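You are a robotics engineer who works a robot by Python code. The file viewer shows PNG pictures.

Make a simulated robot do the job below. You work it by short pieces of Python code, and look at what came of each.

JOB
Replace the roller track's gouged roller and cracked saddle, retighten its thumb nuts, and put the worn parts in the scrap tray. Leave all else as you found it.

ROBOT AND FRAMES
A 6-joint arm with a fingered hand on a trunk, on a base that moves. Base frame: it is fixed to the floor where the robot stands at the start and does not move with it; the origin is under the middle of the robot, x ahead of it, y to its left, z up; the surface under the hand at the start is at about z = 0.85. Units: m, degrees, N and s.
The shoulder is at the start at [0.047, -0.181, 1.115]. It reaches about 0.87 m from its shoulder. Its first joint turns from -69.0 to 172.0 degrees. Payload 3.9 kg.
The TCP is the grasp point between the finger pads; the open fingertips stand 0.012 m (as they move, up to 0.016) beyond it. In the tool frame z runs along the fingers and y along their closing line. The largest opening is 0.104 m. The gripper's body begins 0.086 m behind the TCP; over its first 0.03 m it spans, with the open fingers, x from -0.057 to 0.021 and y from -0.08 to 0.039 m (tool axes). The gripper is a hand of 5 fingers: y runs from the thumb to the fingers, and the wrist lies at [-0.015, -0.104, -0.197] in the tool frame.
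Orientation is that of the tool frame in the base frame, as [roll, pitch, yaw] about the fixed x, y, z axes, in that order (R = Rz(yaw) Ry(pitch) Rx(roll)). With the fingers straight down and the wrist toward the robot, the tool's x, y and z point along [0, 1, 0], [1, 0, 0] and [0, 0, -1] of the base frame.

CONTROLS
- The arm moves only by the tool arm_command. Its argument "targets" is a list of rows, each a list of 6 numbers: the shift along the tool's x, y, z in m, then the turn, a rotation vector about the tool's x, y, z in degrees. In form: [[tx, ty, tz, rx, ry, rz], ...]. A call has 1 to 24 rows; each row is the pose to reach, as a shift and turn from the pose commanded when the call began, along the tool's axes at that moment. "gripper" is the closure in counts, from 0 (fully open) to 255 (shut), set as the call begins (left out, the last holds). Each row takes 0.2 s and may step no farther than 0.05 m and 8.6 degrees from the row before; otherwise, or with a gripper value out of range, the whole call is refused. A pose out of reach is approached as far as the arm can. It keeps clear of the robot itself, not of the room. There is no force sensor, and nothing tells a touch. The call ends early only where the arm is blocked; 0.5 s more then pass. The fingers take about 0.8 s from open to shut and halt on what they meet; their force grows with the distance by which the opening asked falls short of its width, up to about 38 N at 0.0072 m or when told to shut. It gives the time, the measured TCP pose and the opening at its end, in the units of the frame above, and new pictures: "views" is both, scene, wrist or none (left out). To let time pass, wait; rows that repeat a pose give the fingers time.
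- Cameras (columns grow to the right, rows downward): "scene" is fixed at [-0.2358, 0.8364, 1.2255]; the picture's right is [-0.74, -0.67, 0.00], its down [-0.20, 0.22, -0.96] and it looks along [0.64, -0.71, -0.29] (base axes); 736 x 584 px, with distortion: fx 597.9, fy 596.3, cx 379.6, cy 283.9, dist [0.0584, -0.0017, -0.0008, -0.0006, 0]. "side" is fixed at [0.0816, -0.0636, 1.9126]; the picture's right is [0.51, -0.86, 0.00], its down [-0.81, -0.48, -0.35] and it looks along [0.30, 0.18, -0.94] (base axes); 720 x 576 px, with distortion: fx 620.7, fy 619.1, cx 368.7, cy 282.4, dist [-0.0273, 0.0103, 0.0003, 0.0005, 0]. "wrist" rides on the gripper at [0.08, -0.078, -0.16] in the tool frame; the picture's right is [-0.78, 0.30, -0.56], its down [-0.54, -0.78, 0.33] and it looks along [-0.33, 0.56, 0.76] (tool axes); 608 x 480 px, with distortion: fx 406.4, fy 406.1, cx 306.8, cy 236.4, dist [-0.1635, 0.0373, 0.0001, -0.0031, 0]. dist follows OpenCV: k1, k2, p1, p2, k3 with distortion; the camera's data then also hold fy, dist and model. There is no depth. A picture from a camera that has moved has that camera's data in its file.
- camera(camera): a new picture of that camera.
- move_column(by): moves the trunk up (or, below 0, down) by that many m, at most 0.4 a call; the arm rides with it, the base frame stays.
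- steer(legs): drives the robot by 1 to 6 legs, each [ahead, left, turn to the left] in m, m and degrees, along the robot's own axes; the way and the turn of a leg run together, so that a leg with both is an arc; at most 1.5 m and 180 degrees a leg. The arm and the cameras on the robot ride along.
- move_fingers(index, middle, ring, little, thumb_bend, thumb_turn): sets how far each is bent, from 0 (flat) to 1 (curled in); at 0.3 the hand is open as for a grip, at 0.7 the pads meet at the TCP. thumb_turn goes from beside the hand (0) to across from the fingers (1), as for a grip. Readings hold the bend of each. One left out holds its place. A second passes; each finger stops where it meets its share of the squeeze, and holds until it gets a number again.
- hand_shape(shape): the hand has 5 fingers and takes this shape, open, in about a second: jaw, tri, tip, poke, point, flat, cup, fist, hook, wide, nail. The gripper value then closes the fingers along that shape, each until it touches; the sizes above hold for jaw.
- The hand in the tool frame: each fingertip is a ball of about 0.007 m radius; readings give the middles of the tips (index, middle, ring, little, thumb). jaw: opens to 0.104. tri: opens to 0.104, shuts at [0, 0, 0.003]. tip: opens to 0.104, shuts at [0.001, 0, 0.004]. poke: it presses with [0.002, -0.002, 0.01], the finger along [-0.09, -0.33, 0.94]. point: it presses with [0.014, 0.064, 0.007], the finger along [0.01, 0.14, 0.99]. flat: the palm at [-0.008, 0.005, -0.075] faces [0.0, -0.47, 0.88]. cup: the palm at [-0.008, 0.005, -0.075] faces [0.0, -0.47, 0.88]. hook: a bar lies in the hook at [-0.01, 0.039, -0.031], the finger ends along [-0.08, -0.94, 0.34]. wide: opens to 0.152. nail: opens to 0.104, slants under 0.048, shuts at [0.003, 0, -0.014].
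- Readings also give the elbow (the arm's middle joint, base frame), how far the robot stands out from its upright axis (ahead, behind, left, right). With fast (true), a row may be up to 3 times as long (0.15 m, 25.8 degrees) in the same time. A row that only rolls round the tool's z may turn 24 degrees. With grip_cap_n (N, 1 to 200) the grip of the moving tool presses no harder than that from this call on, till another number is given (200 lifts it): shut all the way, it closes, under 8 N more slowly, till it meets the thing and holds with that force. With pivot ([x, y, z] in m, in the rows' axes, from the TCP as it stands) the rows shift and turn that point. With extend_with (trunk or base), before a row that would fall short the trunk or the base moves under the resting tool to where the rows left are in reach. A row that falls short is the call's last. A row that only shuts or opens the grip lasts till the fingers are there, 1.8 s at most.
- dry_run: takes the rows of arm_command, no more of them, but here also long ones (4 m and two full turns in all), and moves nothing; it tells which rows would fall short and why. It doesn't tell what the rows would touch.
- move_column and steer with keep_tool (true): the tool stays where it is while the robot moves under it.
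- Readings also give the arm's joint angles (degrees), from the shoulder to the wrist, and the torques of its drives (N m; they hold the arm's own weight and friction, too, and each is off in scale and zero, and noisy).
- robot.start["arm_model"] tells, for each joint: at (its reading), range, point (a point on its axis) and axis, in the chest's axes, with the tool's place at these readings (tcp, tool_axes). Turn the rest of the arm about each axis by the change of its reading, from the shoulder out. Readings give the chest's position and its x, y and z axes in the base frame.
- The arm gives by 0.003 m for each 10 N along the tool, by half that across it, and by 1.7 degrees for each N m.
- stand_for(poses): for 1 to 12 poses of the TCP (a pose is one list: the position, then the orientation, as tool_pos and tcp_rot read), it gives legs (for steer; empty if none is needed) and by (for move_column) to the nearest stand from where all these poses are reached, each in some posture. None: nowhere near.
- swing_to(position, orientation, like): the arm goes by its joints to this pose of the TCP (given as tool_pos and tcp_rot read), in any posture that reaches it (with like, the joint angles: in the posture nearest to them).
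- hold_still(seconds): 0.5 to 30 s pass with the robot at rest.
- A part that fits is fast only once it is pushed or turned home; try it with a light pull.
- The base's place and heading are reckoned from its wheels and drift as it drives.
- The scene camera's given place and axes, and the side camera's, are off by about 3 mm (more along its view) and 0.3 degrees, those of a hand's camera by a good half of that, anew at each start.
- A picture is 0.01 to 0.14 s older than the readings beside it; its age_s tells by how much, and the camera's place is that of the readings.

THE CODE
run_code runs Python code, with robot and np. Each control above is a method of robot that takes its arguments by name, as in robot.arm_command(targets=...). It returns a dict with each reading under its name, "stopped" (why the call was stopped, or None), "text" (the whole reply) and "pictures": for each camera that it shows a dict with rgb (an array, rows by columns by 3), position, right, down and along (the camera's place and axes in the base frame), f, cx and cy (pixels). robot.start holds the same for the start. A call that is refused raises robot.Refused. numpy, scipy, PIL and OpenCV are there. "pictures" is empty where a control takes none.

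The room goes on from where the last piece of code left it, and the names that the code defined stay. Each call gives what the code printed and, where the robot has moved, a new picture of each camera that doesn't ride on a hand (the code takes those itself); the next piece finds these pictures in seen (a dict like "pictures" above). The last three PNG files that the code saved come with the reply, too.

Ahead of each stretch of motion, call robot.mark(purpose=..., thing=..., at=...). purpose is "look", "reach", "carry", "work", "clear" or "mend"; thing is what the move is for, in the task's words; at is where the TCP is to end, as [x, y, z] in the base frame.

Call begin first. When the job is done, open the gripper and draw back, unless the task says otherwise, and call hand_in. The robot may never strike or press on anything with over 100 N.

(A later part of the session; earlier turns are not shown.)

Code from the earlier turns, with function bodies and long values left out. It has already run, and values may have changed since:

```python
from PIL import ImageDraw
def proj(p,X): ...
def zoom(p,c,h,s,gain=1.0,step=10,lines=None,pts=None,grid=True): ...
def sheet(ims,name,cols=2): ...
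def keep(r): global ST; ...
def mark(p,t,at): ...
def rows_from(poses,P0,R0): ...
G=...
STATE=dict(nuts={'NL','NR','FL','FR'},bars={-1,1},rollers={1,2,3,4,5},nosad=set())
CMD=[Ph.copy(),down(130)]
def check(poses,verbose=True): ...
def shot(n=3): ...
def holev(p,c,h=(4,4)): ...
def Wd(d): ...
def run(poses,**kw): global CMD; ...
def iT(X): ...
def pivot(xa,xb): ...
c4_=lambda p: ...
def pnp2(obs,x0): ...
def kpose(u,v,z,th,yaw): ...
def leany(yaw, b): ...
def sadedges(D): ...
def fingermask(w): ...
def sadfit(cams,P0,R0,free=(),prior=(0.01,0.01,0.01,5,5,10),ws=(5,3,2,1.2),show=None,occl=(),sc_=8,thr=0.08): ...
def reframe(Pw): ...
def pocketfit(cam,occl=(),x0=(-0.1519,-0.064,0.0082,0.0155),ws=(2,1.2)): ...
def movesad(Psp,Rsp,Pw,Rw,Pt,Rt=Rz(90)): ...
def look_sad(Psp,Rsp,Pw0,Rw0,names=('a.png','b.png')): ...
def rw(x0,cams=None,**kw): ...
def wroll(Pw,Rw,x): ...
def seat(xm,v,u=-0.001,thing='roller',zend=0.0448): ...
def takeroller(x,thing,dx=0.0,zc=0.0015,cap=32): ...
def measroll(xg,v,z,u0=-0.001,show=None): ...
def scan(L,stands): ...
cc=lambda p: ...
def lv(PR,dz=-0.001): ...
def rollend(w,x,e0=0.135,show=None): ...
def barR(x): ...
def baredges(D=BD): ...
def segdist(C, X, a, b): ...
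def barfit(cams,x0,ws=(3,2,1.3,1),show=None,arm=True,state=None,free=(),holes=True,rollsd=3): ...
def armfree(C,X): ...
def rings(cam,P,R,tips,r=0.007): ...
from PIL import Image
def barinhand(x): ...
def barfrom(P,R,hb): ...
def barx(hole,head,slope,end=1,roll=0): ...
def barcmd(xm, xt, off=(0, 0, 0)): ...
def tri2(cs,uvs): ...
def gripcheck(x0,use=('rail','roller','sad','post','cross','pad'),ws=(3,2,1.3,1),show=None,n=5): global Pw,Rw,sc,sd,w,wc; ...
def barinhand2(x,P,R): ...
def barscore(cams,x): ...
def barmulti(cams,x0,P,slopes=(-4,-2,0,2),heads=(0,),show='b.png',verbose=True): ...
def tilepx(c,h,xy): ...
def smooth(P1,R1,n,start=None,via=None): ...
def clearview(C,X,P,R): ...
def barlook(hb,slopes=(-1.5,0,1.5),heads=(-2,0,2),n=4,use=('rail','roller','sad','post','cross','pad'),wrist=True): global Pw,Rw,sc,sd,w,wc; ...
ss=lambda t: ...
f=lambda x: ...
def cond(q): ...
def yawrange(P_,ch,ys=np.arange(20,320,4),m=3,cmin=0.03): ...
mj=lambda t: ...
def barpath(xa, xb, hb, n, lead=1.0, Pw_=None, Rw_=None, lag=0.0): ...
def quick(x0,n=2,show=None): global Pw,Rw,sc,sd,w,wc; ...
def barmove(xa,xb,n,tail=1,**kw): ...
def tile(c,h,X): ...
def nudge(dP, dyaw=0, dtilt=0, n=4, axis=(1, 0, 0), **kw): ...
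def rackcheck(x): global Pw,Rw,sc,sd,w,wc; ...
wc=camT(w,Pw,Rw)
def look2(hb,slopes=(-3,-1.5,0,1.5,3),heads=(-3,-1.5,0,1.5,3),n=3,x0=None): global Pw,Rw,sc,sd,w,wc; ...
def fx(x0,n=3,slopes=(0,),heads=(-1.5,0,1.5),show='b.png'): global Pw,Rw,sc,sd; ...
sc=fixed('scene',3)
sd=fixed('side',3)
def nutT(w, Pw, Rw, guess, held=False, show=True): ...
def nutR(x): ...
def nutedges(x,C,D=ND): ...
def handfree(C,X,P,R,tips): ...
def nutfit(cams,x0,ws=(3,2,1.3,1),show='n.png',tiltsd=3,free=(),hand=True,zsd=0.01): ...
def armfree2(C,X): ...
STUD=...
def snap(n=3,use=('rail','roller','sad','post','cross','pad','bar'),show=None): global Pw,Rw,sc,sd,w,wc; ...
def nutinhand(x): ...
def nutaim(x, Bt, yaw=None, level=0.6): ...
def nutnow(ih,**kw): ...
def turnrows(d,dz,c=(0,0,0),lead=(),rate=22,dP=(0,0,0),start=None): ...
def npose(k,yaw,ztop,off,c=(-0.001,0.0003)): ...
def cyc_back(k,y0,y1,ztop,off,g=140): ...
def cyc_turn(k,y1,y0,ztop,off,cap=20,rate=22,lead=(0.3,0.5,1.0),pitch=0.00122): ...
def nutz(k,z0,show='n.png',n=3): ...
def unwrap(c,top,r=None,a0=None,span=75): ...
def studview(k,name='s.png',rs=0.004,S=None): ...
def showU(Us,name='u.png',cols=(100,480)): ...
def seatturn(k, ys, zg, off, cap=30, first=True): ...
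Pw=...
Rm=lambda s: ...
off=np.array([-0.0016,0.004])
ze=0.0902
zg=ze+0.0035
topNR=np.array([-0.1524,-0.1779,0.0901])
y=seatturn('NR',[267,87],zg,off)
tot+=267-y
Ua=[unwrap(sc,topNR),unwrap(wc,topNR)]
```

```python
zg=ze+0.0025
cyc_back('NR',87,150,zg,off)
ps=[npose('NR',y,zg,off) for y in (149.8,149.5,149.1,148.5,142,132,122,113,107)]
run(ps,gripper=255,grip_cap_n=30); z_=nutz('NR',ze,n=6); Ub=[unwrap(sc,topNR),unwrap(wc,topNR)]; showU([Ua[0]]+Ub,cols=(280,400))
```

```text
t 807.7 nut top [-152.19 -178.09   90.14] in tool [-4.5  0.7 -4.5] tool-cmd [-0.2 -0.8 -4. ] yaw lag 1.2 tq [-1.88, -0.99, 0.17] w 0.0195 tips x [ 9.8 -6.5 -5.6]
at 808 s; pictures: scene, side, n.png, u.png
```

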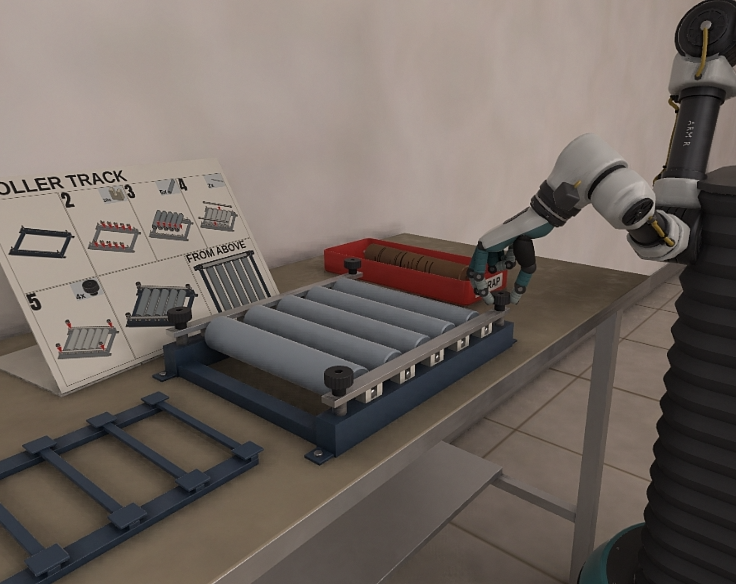

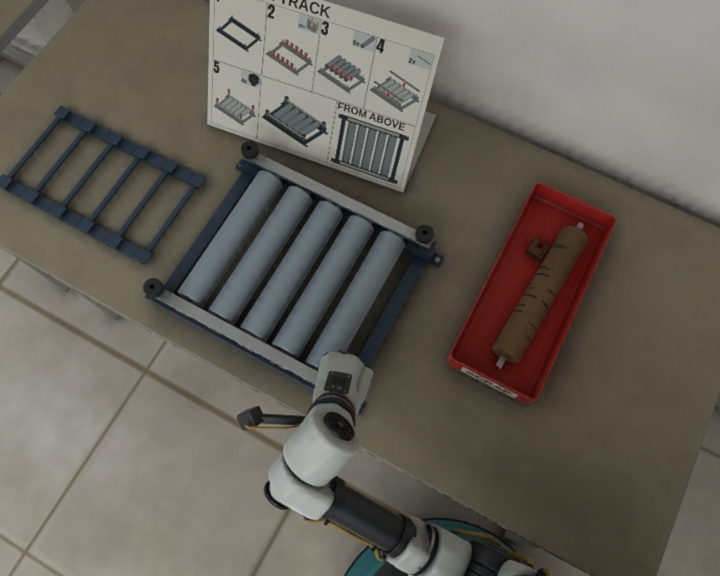

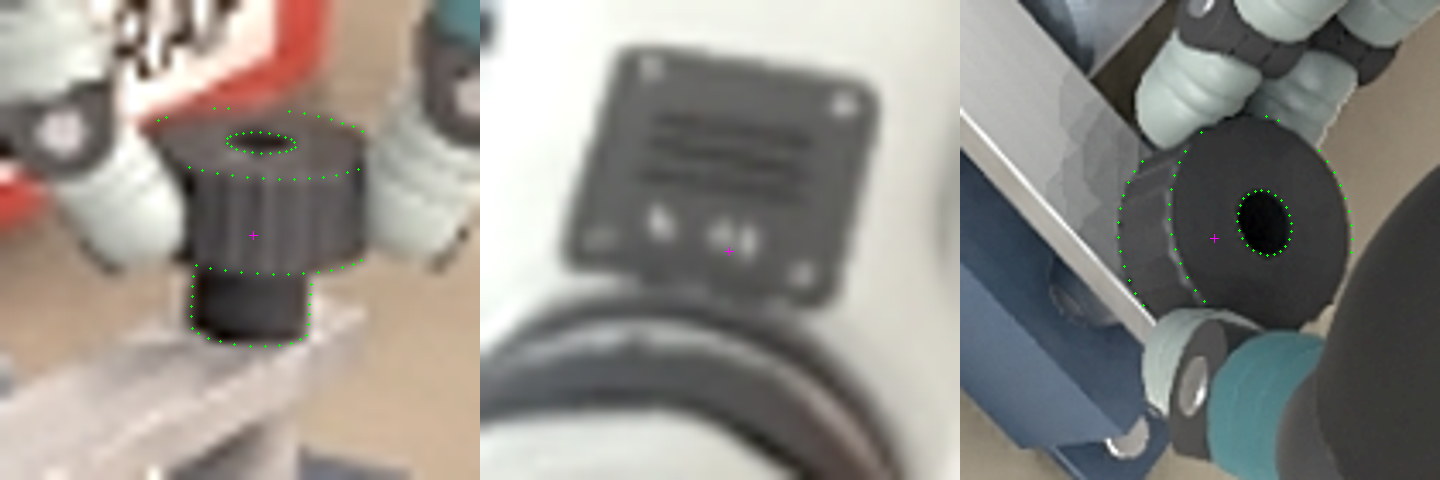

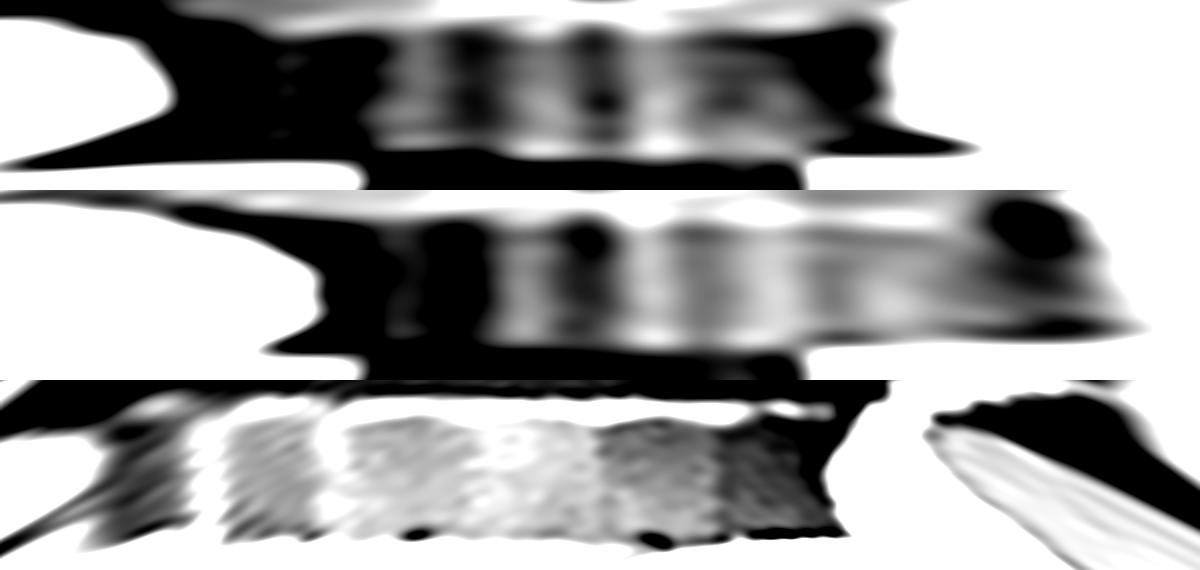

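```python
run([npose('NR',y,zg,off) for y in (105,101,98)]); z_=nutz('NR',ze,n=6); Uc=[unwrap(sc,topNR),unwrap(wc,topNR,a0=Ub[1][1])]; showU([Ub[0],Uc[0],Ub[1],Uc[1]],cols=(230,370))
```

```text
t 808.9 nut top [-152.19 -178.17   90.05] in tool [-5.5 -5.6 -5.7] tool-cmd [ 6.5  1.3 -5.2] yaw lag 0.9 tq [-0.74, -3.47, -0.23] w 0.0137 tips x [  8.6 -12.5  14. ]
at 809 s; pictures: scene, side, n.png, u.png
```

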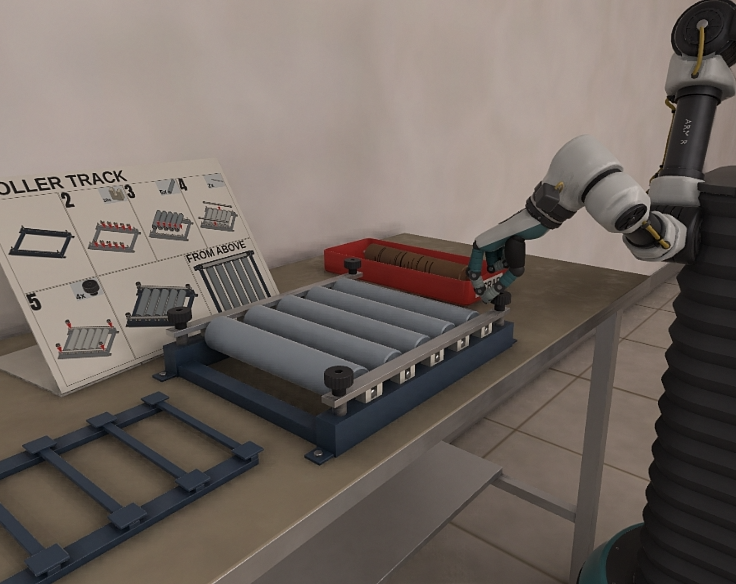

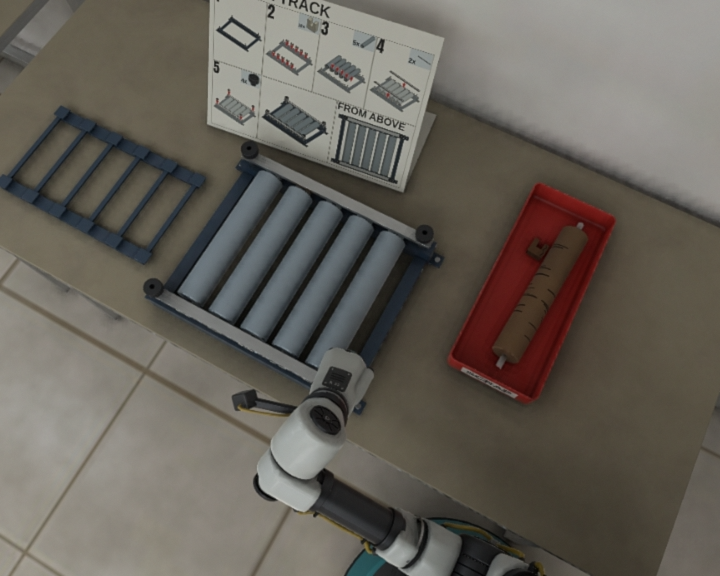

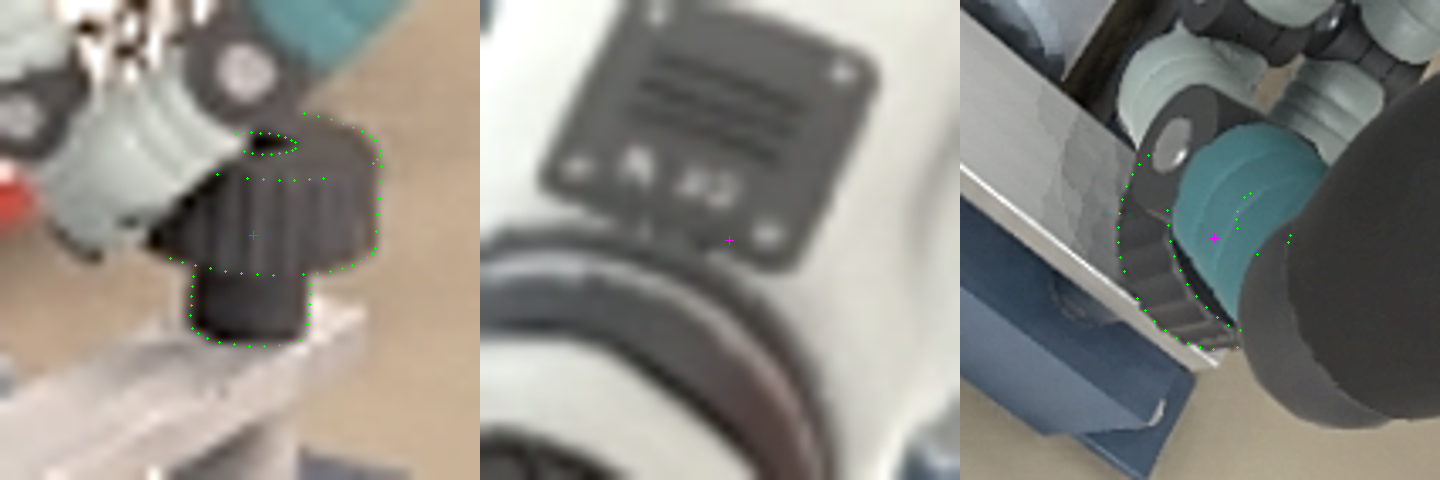

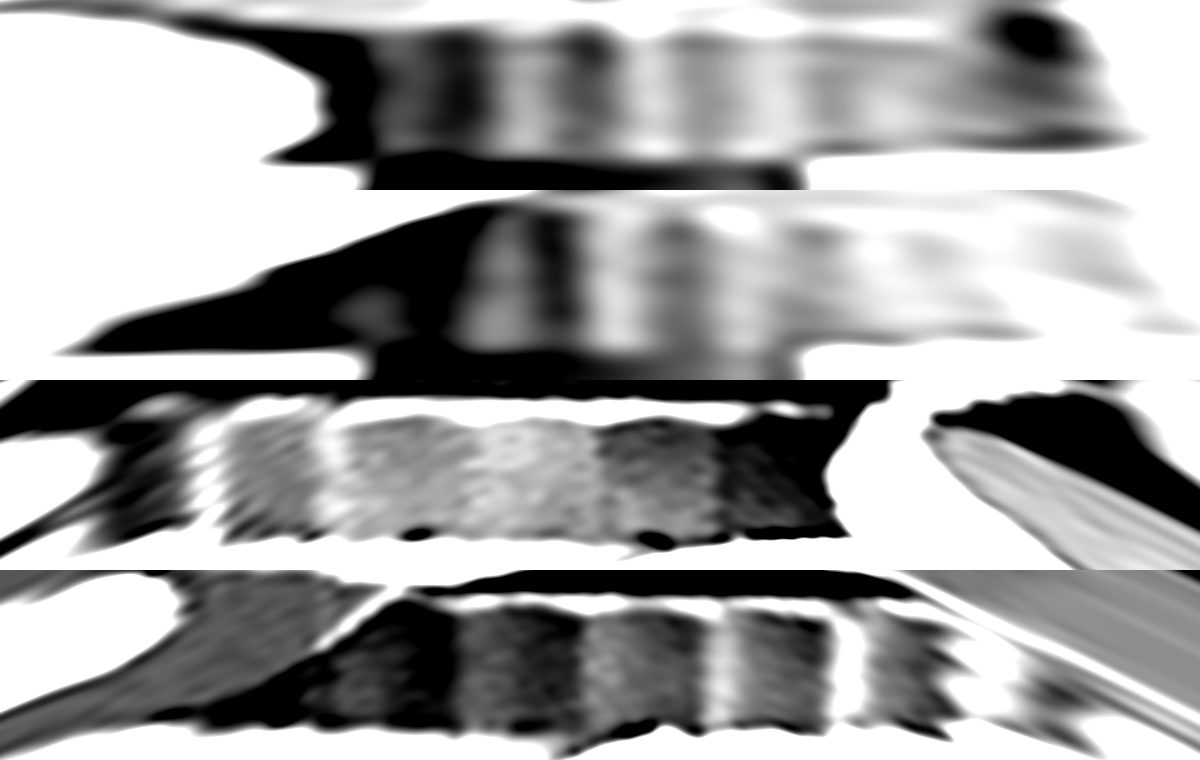

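```python
zg=ze+0.001; mark('mend','near right thumb nut',npose('NR',142,zg,off)[0])
ps=[npose('NR',y,zg+dz,off) for y,dz in ((99,0.009),(103,0.017),(111,0.018),(119,0.016),(127,0.011),(134,0.005),(140,0.001),(142,0))]
assert check(ps)>0; run(ps,gripper=140); z_=nutz('NR',ze,n=6); Ud=[unwrap(sc,topNR),unwrap(wc,topNR)]
mark('work','near right thumb nut',npose('NR',110,zg,off)[0])
ps=[npose('NR',y,zg,off) for y in (141.8,141.5,141.1,140.5,135,127,119,112)]
run(ps,gripper=255,grip_cap_n=30); z_=nutz('NR',ze,n=6); Ue=[unwrap(sc,topNR),unwrap(wc,topNR)]; showU([Uc[0],Ud[0],Ue[0],Ue[1]],cols=(260,400))
```

```text
rows 8 min margin 10.5 at 0 max dq 7.0 lowest elbow [-0.2529 -0.5365  0.99  ]
t 810.9 nut top [-152.02 -178.03   90.22] in tool [-1.2  1.3 -5.6] tool-cmd [ 0.8 -4.7 -3.6] yaw lag 0.7 tq [-0.84, 0.52, 0.21] w 0.0481 tips x [ 8.8 -8.5  0.5]
t 812.9 nut top [-152.32 -178.32   90.05] in tool [-3.9  0.5 -6.6] tool-cmd [-0.1 -1.6 -4.7] yaw lag 1.2 tq [-1.64, -1.08, 0.13] w 0.0198 tips x [10.5 -8.7 -3.2]
at 813 s; pictures: scene, side, n.png, u.png
```

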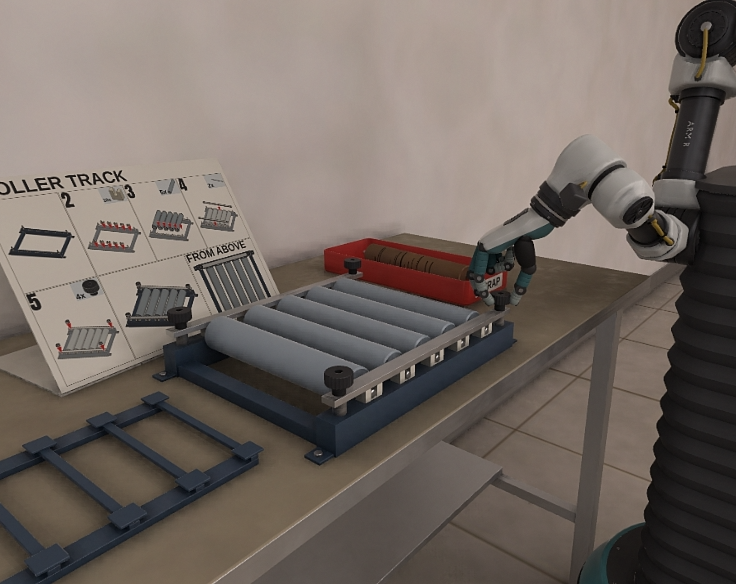

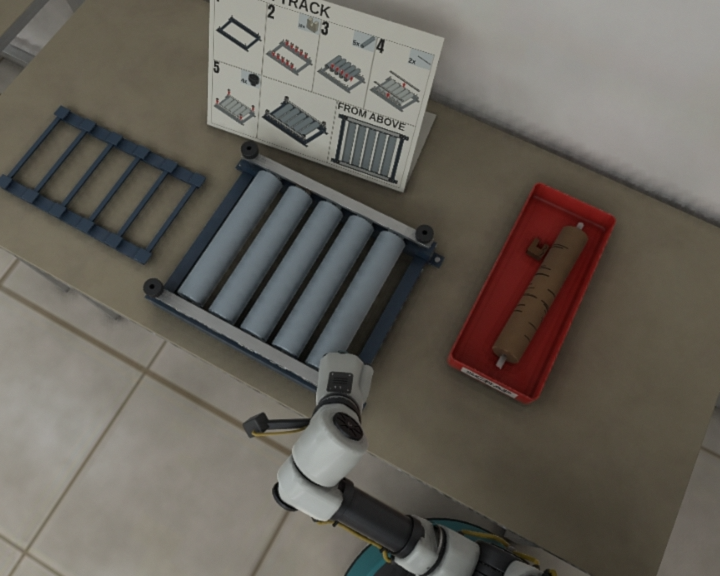

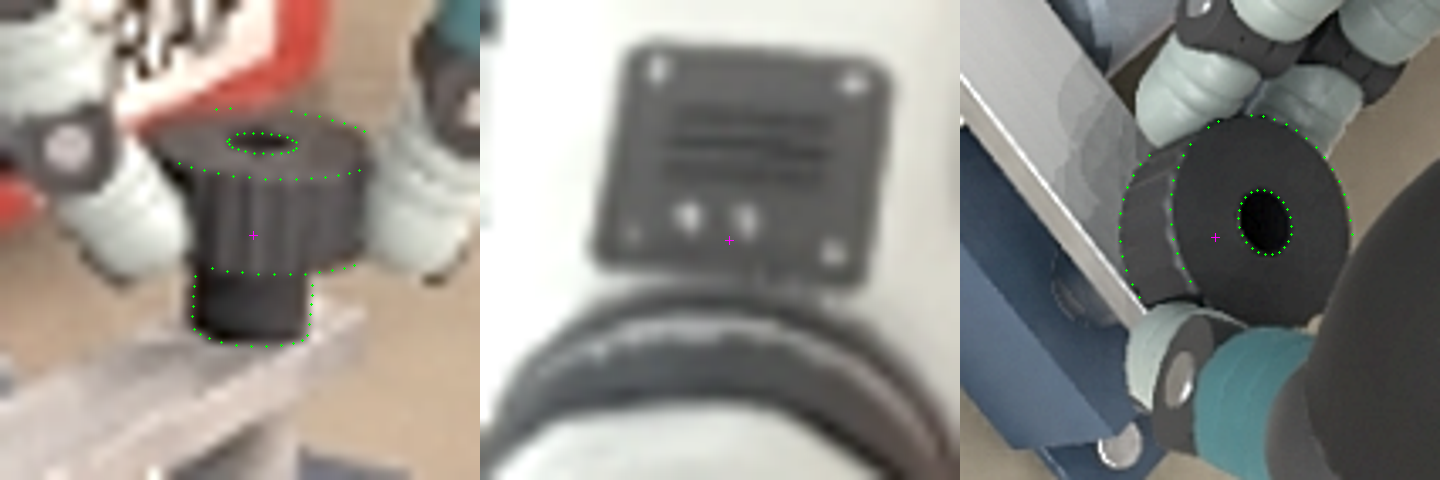

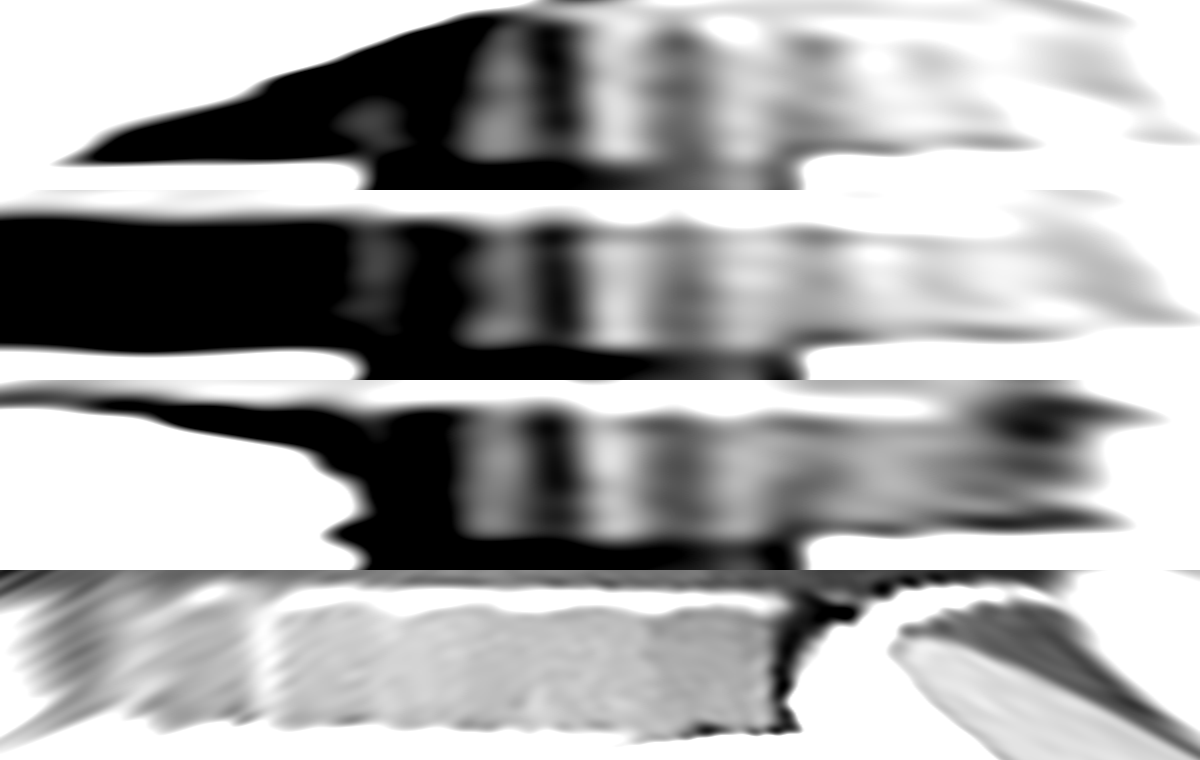

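```python
run([npose('NR',y,zg,off) for y in (110,106.5,104)]); z_=nutz('NR',ze,n=6); Uf=[unwrap(sc,topNR),unwrap(wc,topNR,a0=Ue[1][1])]; showU([Ue[0],Uf[0],Ue[1],Uf[1]],cols=(240,370))
```

```text
t 814.0 nut top [-152.22 -178.32   90.02] in tool [-4.2  0.5 -6.6] tool-cmd [ 0.2 -1.2 -4.8] yaw lag 1.9 tq [-1.75, -1.4, 0.2] w 0.0193 tips x [10.5 -6.5 -2.2]
at 814 s; pictures: scene, side, n.png, u.png
```

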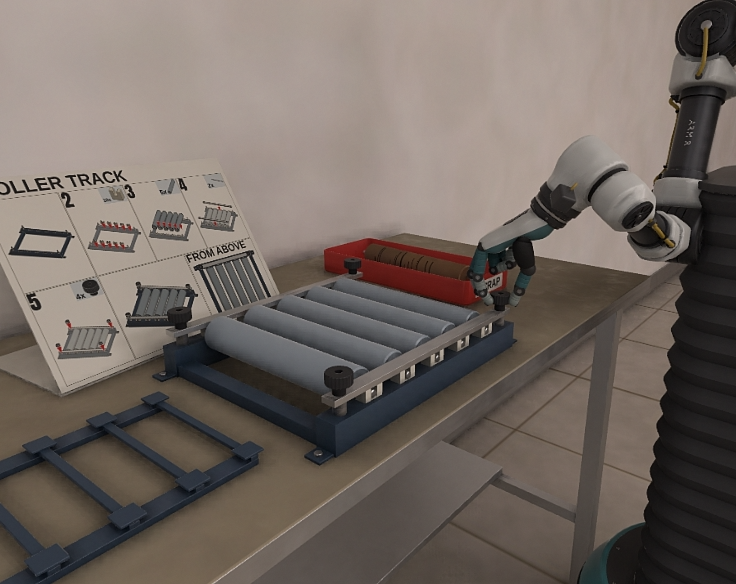

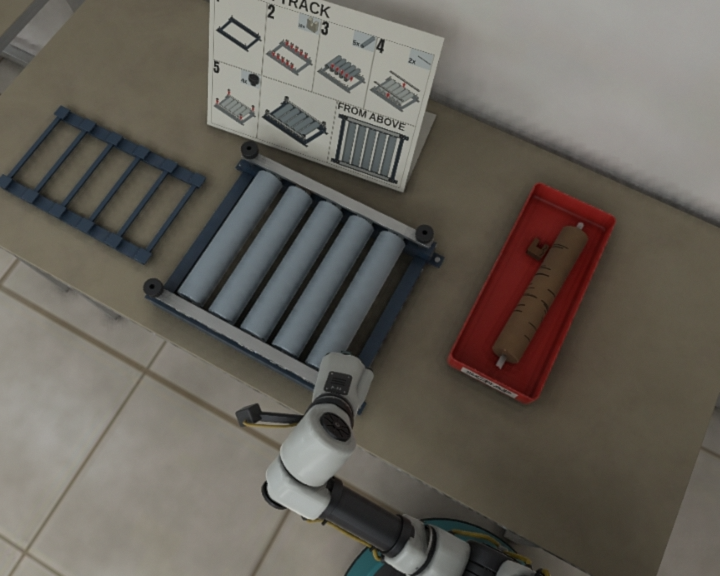

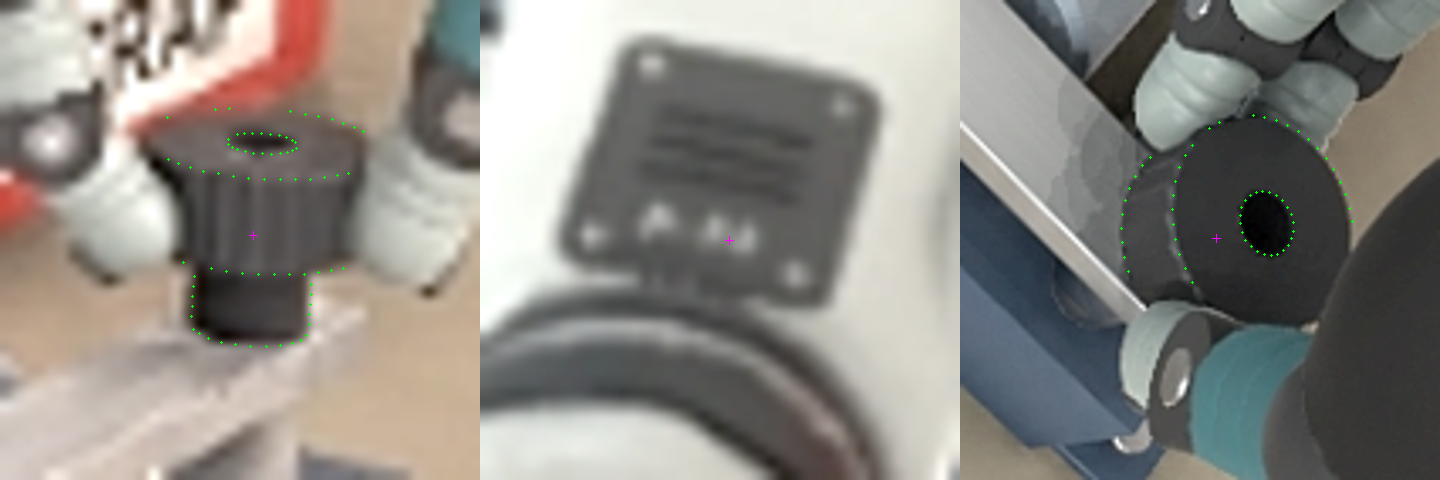

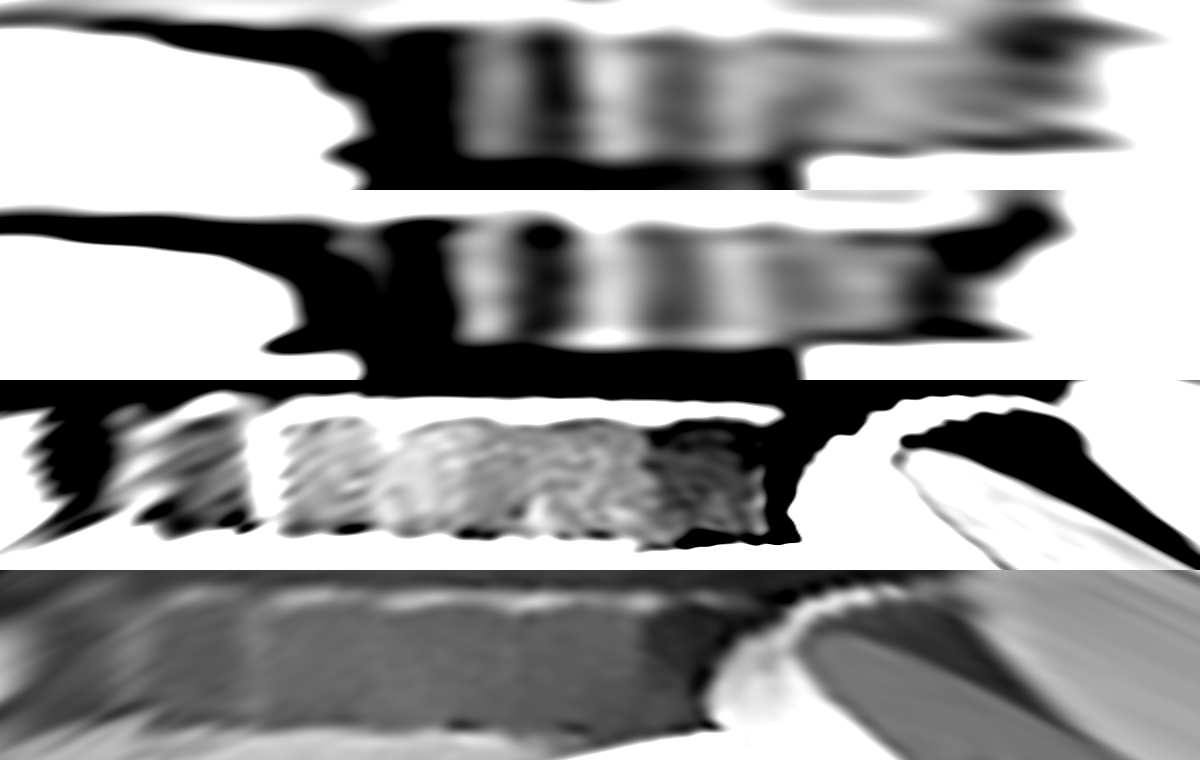

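```python
STATE['nuts']={'NL','FL','FR','NR'}
P0=CMD[0].copy(); R0=CMD[1].copy(); Pu=P0+Wd(np.array([-0.02,0.02,0.13]))
rel=[(P0+[0,0,0.0003],R0),(P0+[0,0,0.001],R0),(P0+[0,0,0.009],R0),(P0+[0,0,0.032],R0)]
up=[(rel[-1][0]+(Pu-rel[-1][0])*s,R0) for s in (0.3,0.62,0.88,1)]
print(check(rel+up)); t=robot.dry_run(targets=rows_from(rel+up,*CMD))['text'].split('\n')[0]; print(t); assert 'every row' in t
mark('clear','near right thumb nut',Pu); run(rel,gripper=140); run(up,gripper=0)
snap(8); print(ST['grip_width'],Pw)
s0=robot.start['pictures']['scene']; d0=robot.start['pictures']['side']; ims=[]
for src in (s0,sc):
    for k in ('NL','FL','FR','NR'):
        ctr=proj(sc,STUD[k]); ims.append(zoom(src,ctr,20,8.5,1.8,grid=False))
sheet(ims,'cmp.png',cols=4)
for k,c in dict(NR=(500.2,292.66),NL=(338,370.8),FL=(178.6,309.5),FR=(352.1,259)).items(): print(k,holev(s0,c,(2,1)),holev(sc,c,(2,1)))
a=np.hstack([d0['rgb'],sd['rgb']]).astype(np.uint8); Image.fromarray(a).save('side2.png')
a=np.hstack([s0['rgb'],sc['rgb']]).astype(np.uint8); Image.fromarray(a).save('scene2.png')
```

```text
rows 8 min margin -0.9 at 7 max dq 4.0 lowest elbow [-0.301  -0.4872  1.0024]
-0.8852121346382091
every row is in reach
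tool in track mm [-174.7 -155.6  214.5] minus command [-0.7 -2.3 -3.7] rot-cmd [-0.59 -0.6   0.77] minus reading [-0.5  0.1  0.5] n 654 med 0.37
0.0984 [-0.1747 -0.1556  0.2145]
NR [500.17 292.65] [500.46 292.66]
NL [339.15 370.97] [339.2  370.96]
FL [178.67 309.52] [178.69 309.52]
FR [352.13 259.16] [352.33 259.18]
at 818 s; pictures: scene, side, cmp.png, side2.png, scene2.png
```

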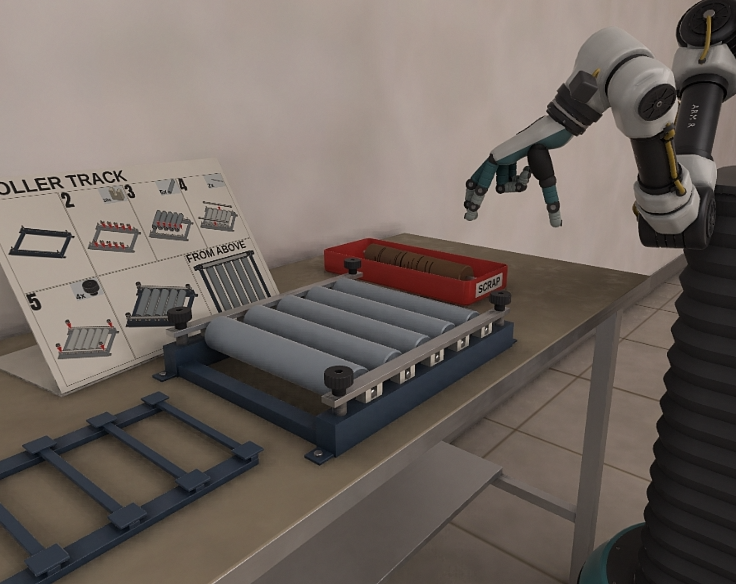

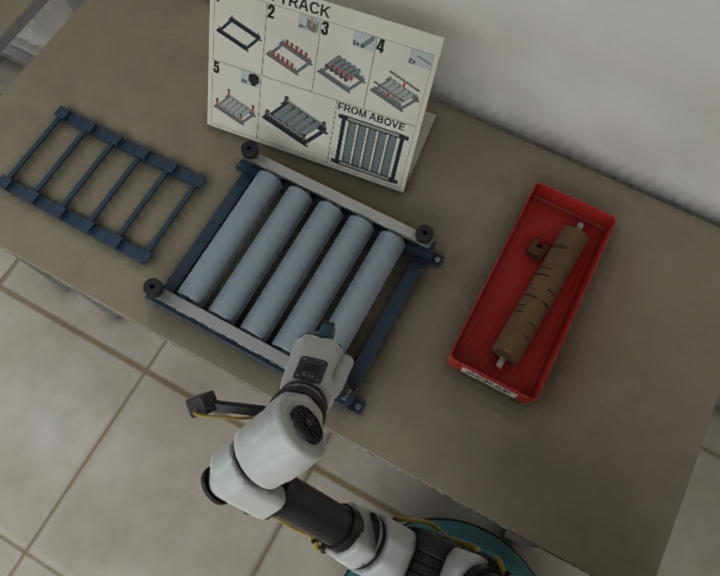

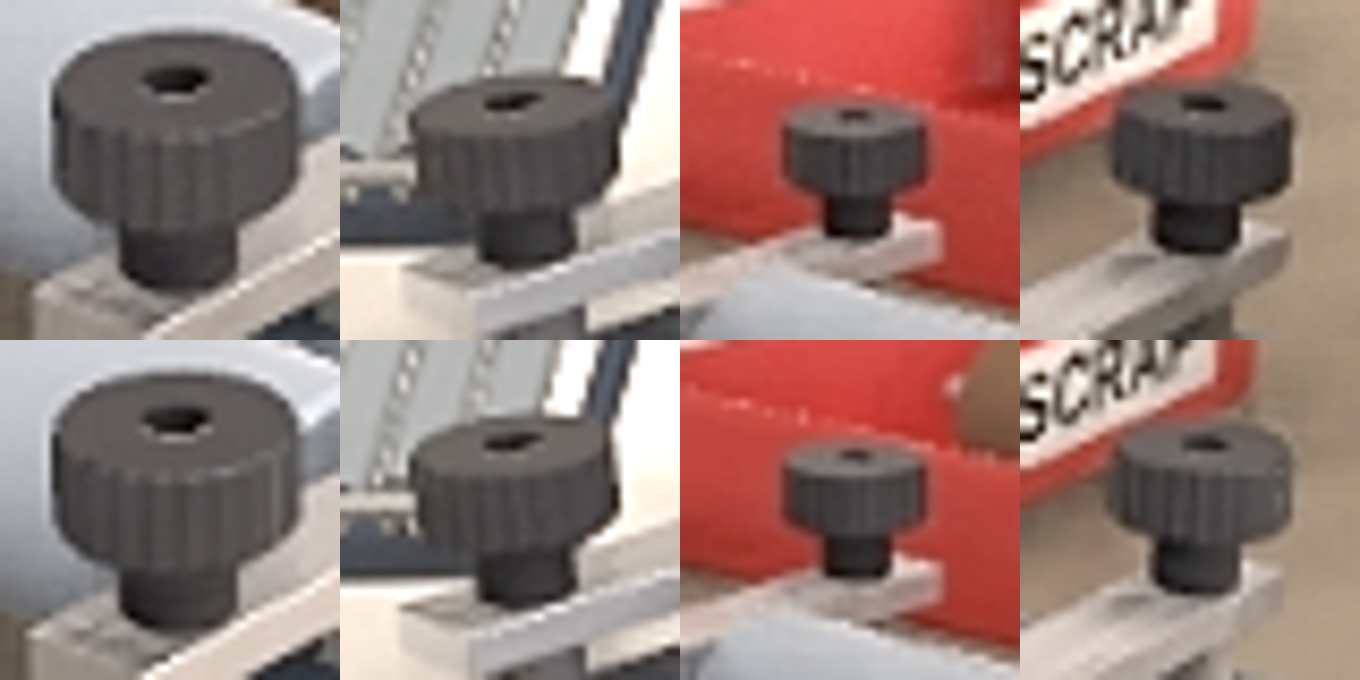

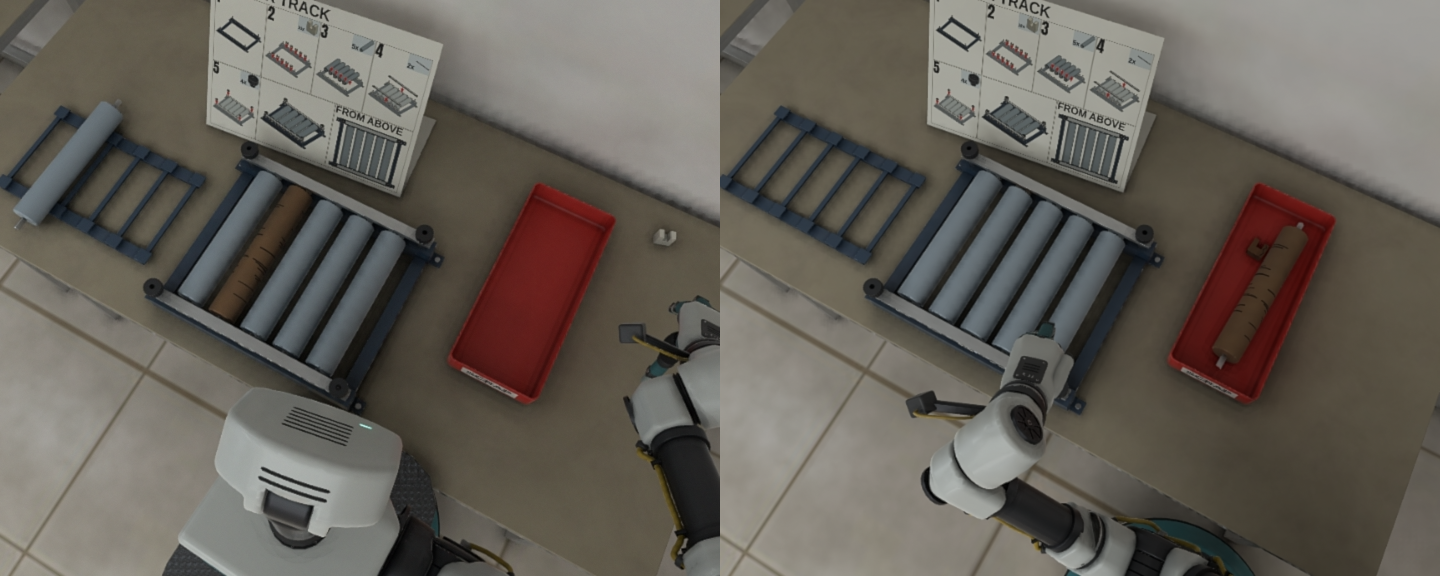

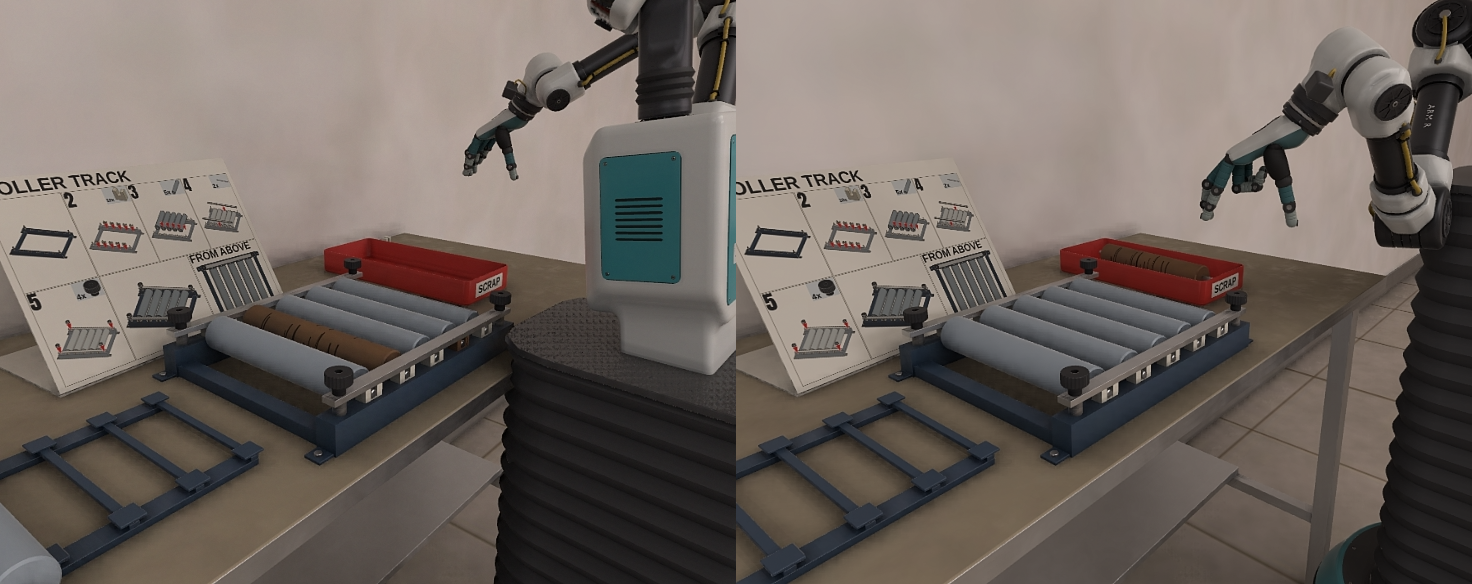

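```python
w=shot(8); a=np.clip(w['rgb'].astype(float)*1.9,0,255).astype(np.uint8); Image.fromarray(a).resize((1216,960),Image.BICUBIC).save('w.png')
ims=[]
for i in range(5):
    v=(2-i)*G['p']
    ims.append(zoom(sd,proj(sd,np.array([0.141,v,0.05])),24,6,2.0,grid=False))
for i in range(5):
    v=(2-i)*G['p']
    ims.append(zoom(sc,proj(sc,np.array([-0.16,v,0.048])),24,6,1.7,grid=False))
sheet(ims,'sad.png',cols=5)
import os; print([f for f in os.listdir('.') if f.endswith('.png')][:80]); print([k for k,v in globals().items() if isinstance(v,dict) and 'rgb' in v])
```

```text
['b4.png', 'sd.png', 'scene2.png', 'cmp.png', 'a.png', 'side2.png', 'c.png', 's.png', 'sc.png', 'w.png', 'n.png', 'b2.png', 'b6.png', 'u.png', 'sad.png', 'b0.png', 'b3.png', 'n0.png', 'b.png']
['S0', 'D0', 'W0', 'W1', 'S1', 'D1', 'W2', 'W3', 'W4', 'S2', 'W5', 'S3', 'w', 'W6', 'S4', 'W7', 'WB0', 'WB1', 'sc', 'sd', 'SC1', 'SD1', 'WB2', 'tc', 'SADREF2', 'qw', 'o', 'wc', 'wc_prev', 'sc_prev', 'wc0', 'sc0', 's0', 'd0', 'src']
at 818 s; pictures: w.png, sad.png
```

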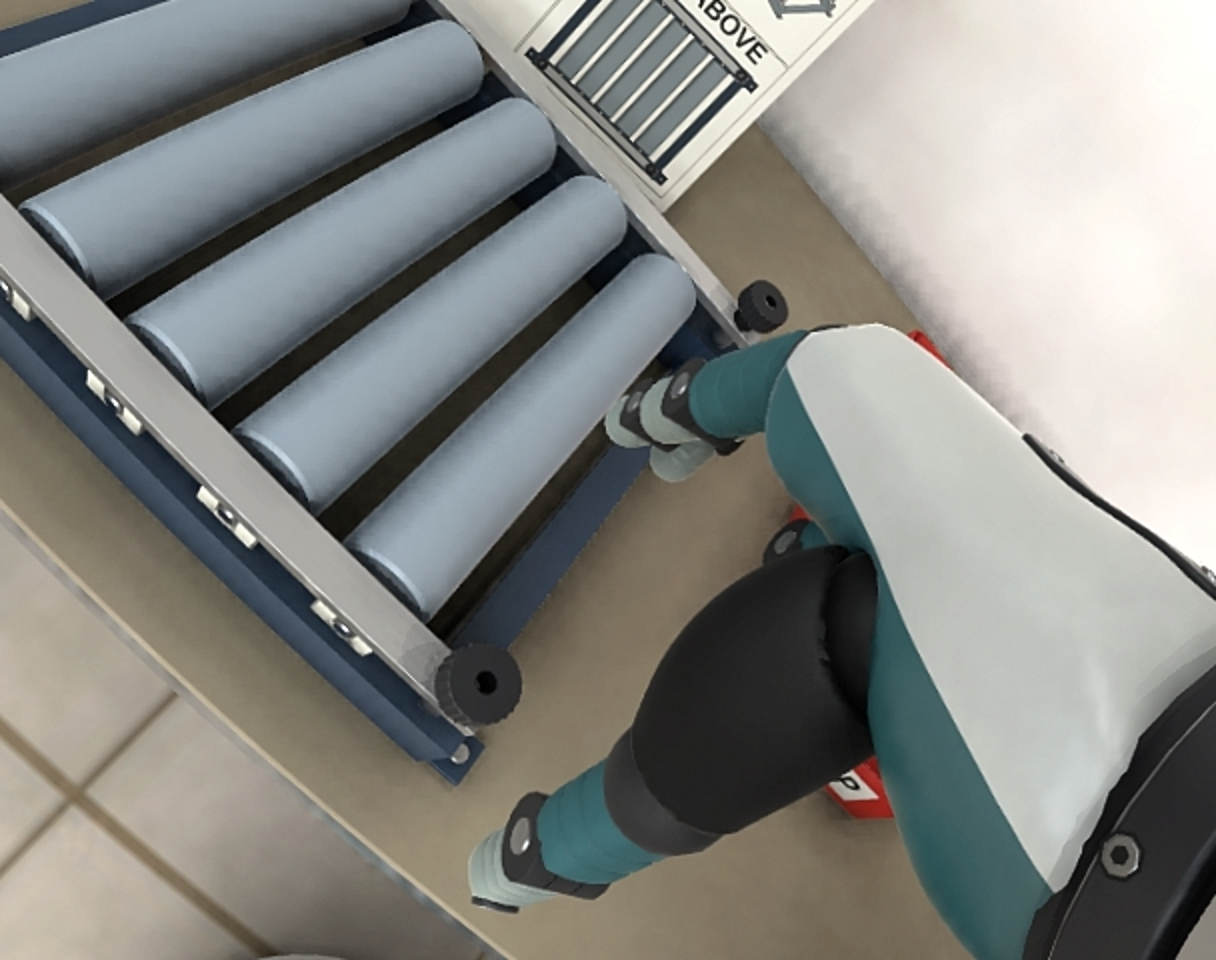

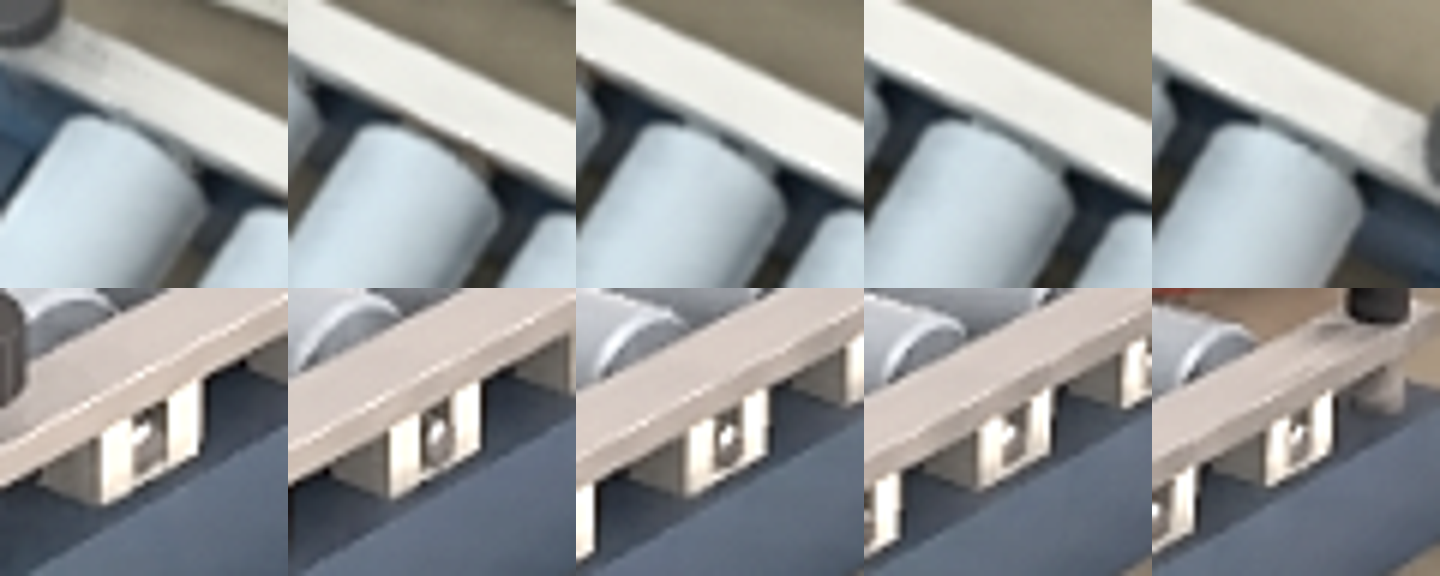

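```python
names=['W0','W1','W2','W3','W4','W5','W6','W7','WB0','WB1','WB2','SADREF2','qw','o','tc']
ims=[]
for n in names:
    p=globals()[n]; a=np.clip(p['rgb'].astype(float)*1.6,0,255).astype(np.uint8); im=Image.fromarray(a).resize((380,300)); ImageDraw.Draw(im).text((4,4),n,fill=(255,255,0)); ims.append(im)
W_=Image.new('RGB',(380*4,300*4))
for i,im in enumerate(ims): W_.paste(im,(380*(i%4),300*(i//4)))
W_.save('a.png')
names=['D0','D1','SD1','sd']; ims=[]
for n in names:
    p=globals()[n]
    for X_ in ([0.152,G['p'],0.05],[-0.152,-G['p'],0.05]): ims.append(zoom(p,proj(sd,np.array(X_)),22,8,2.0,grid=False))
sheet(ims,'b.png',cols=4)
```

```text
at 818 s; pictures: a.png, b.png
```

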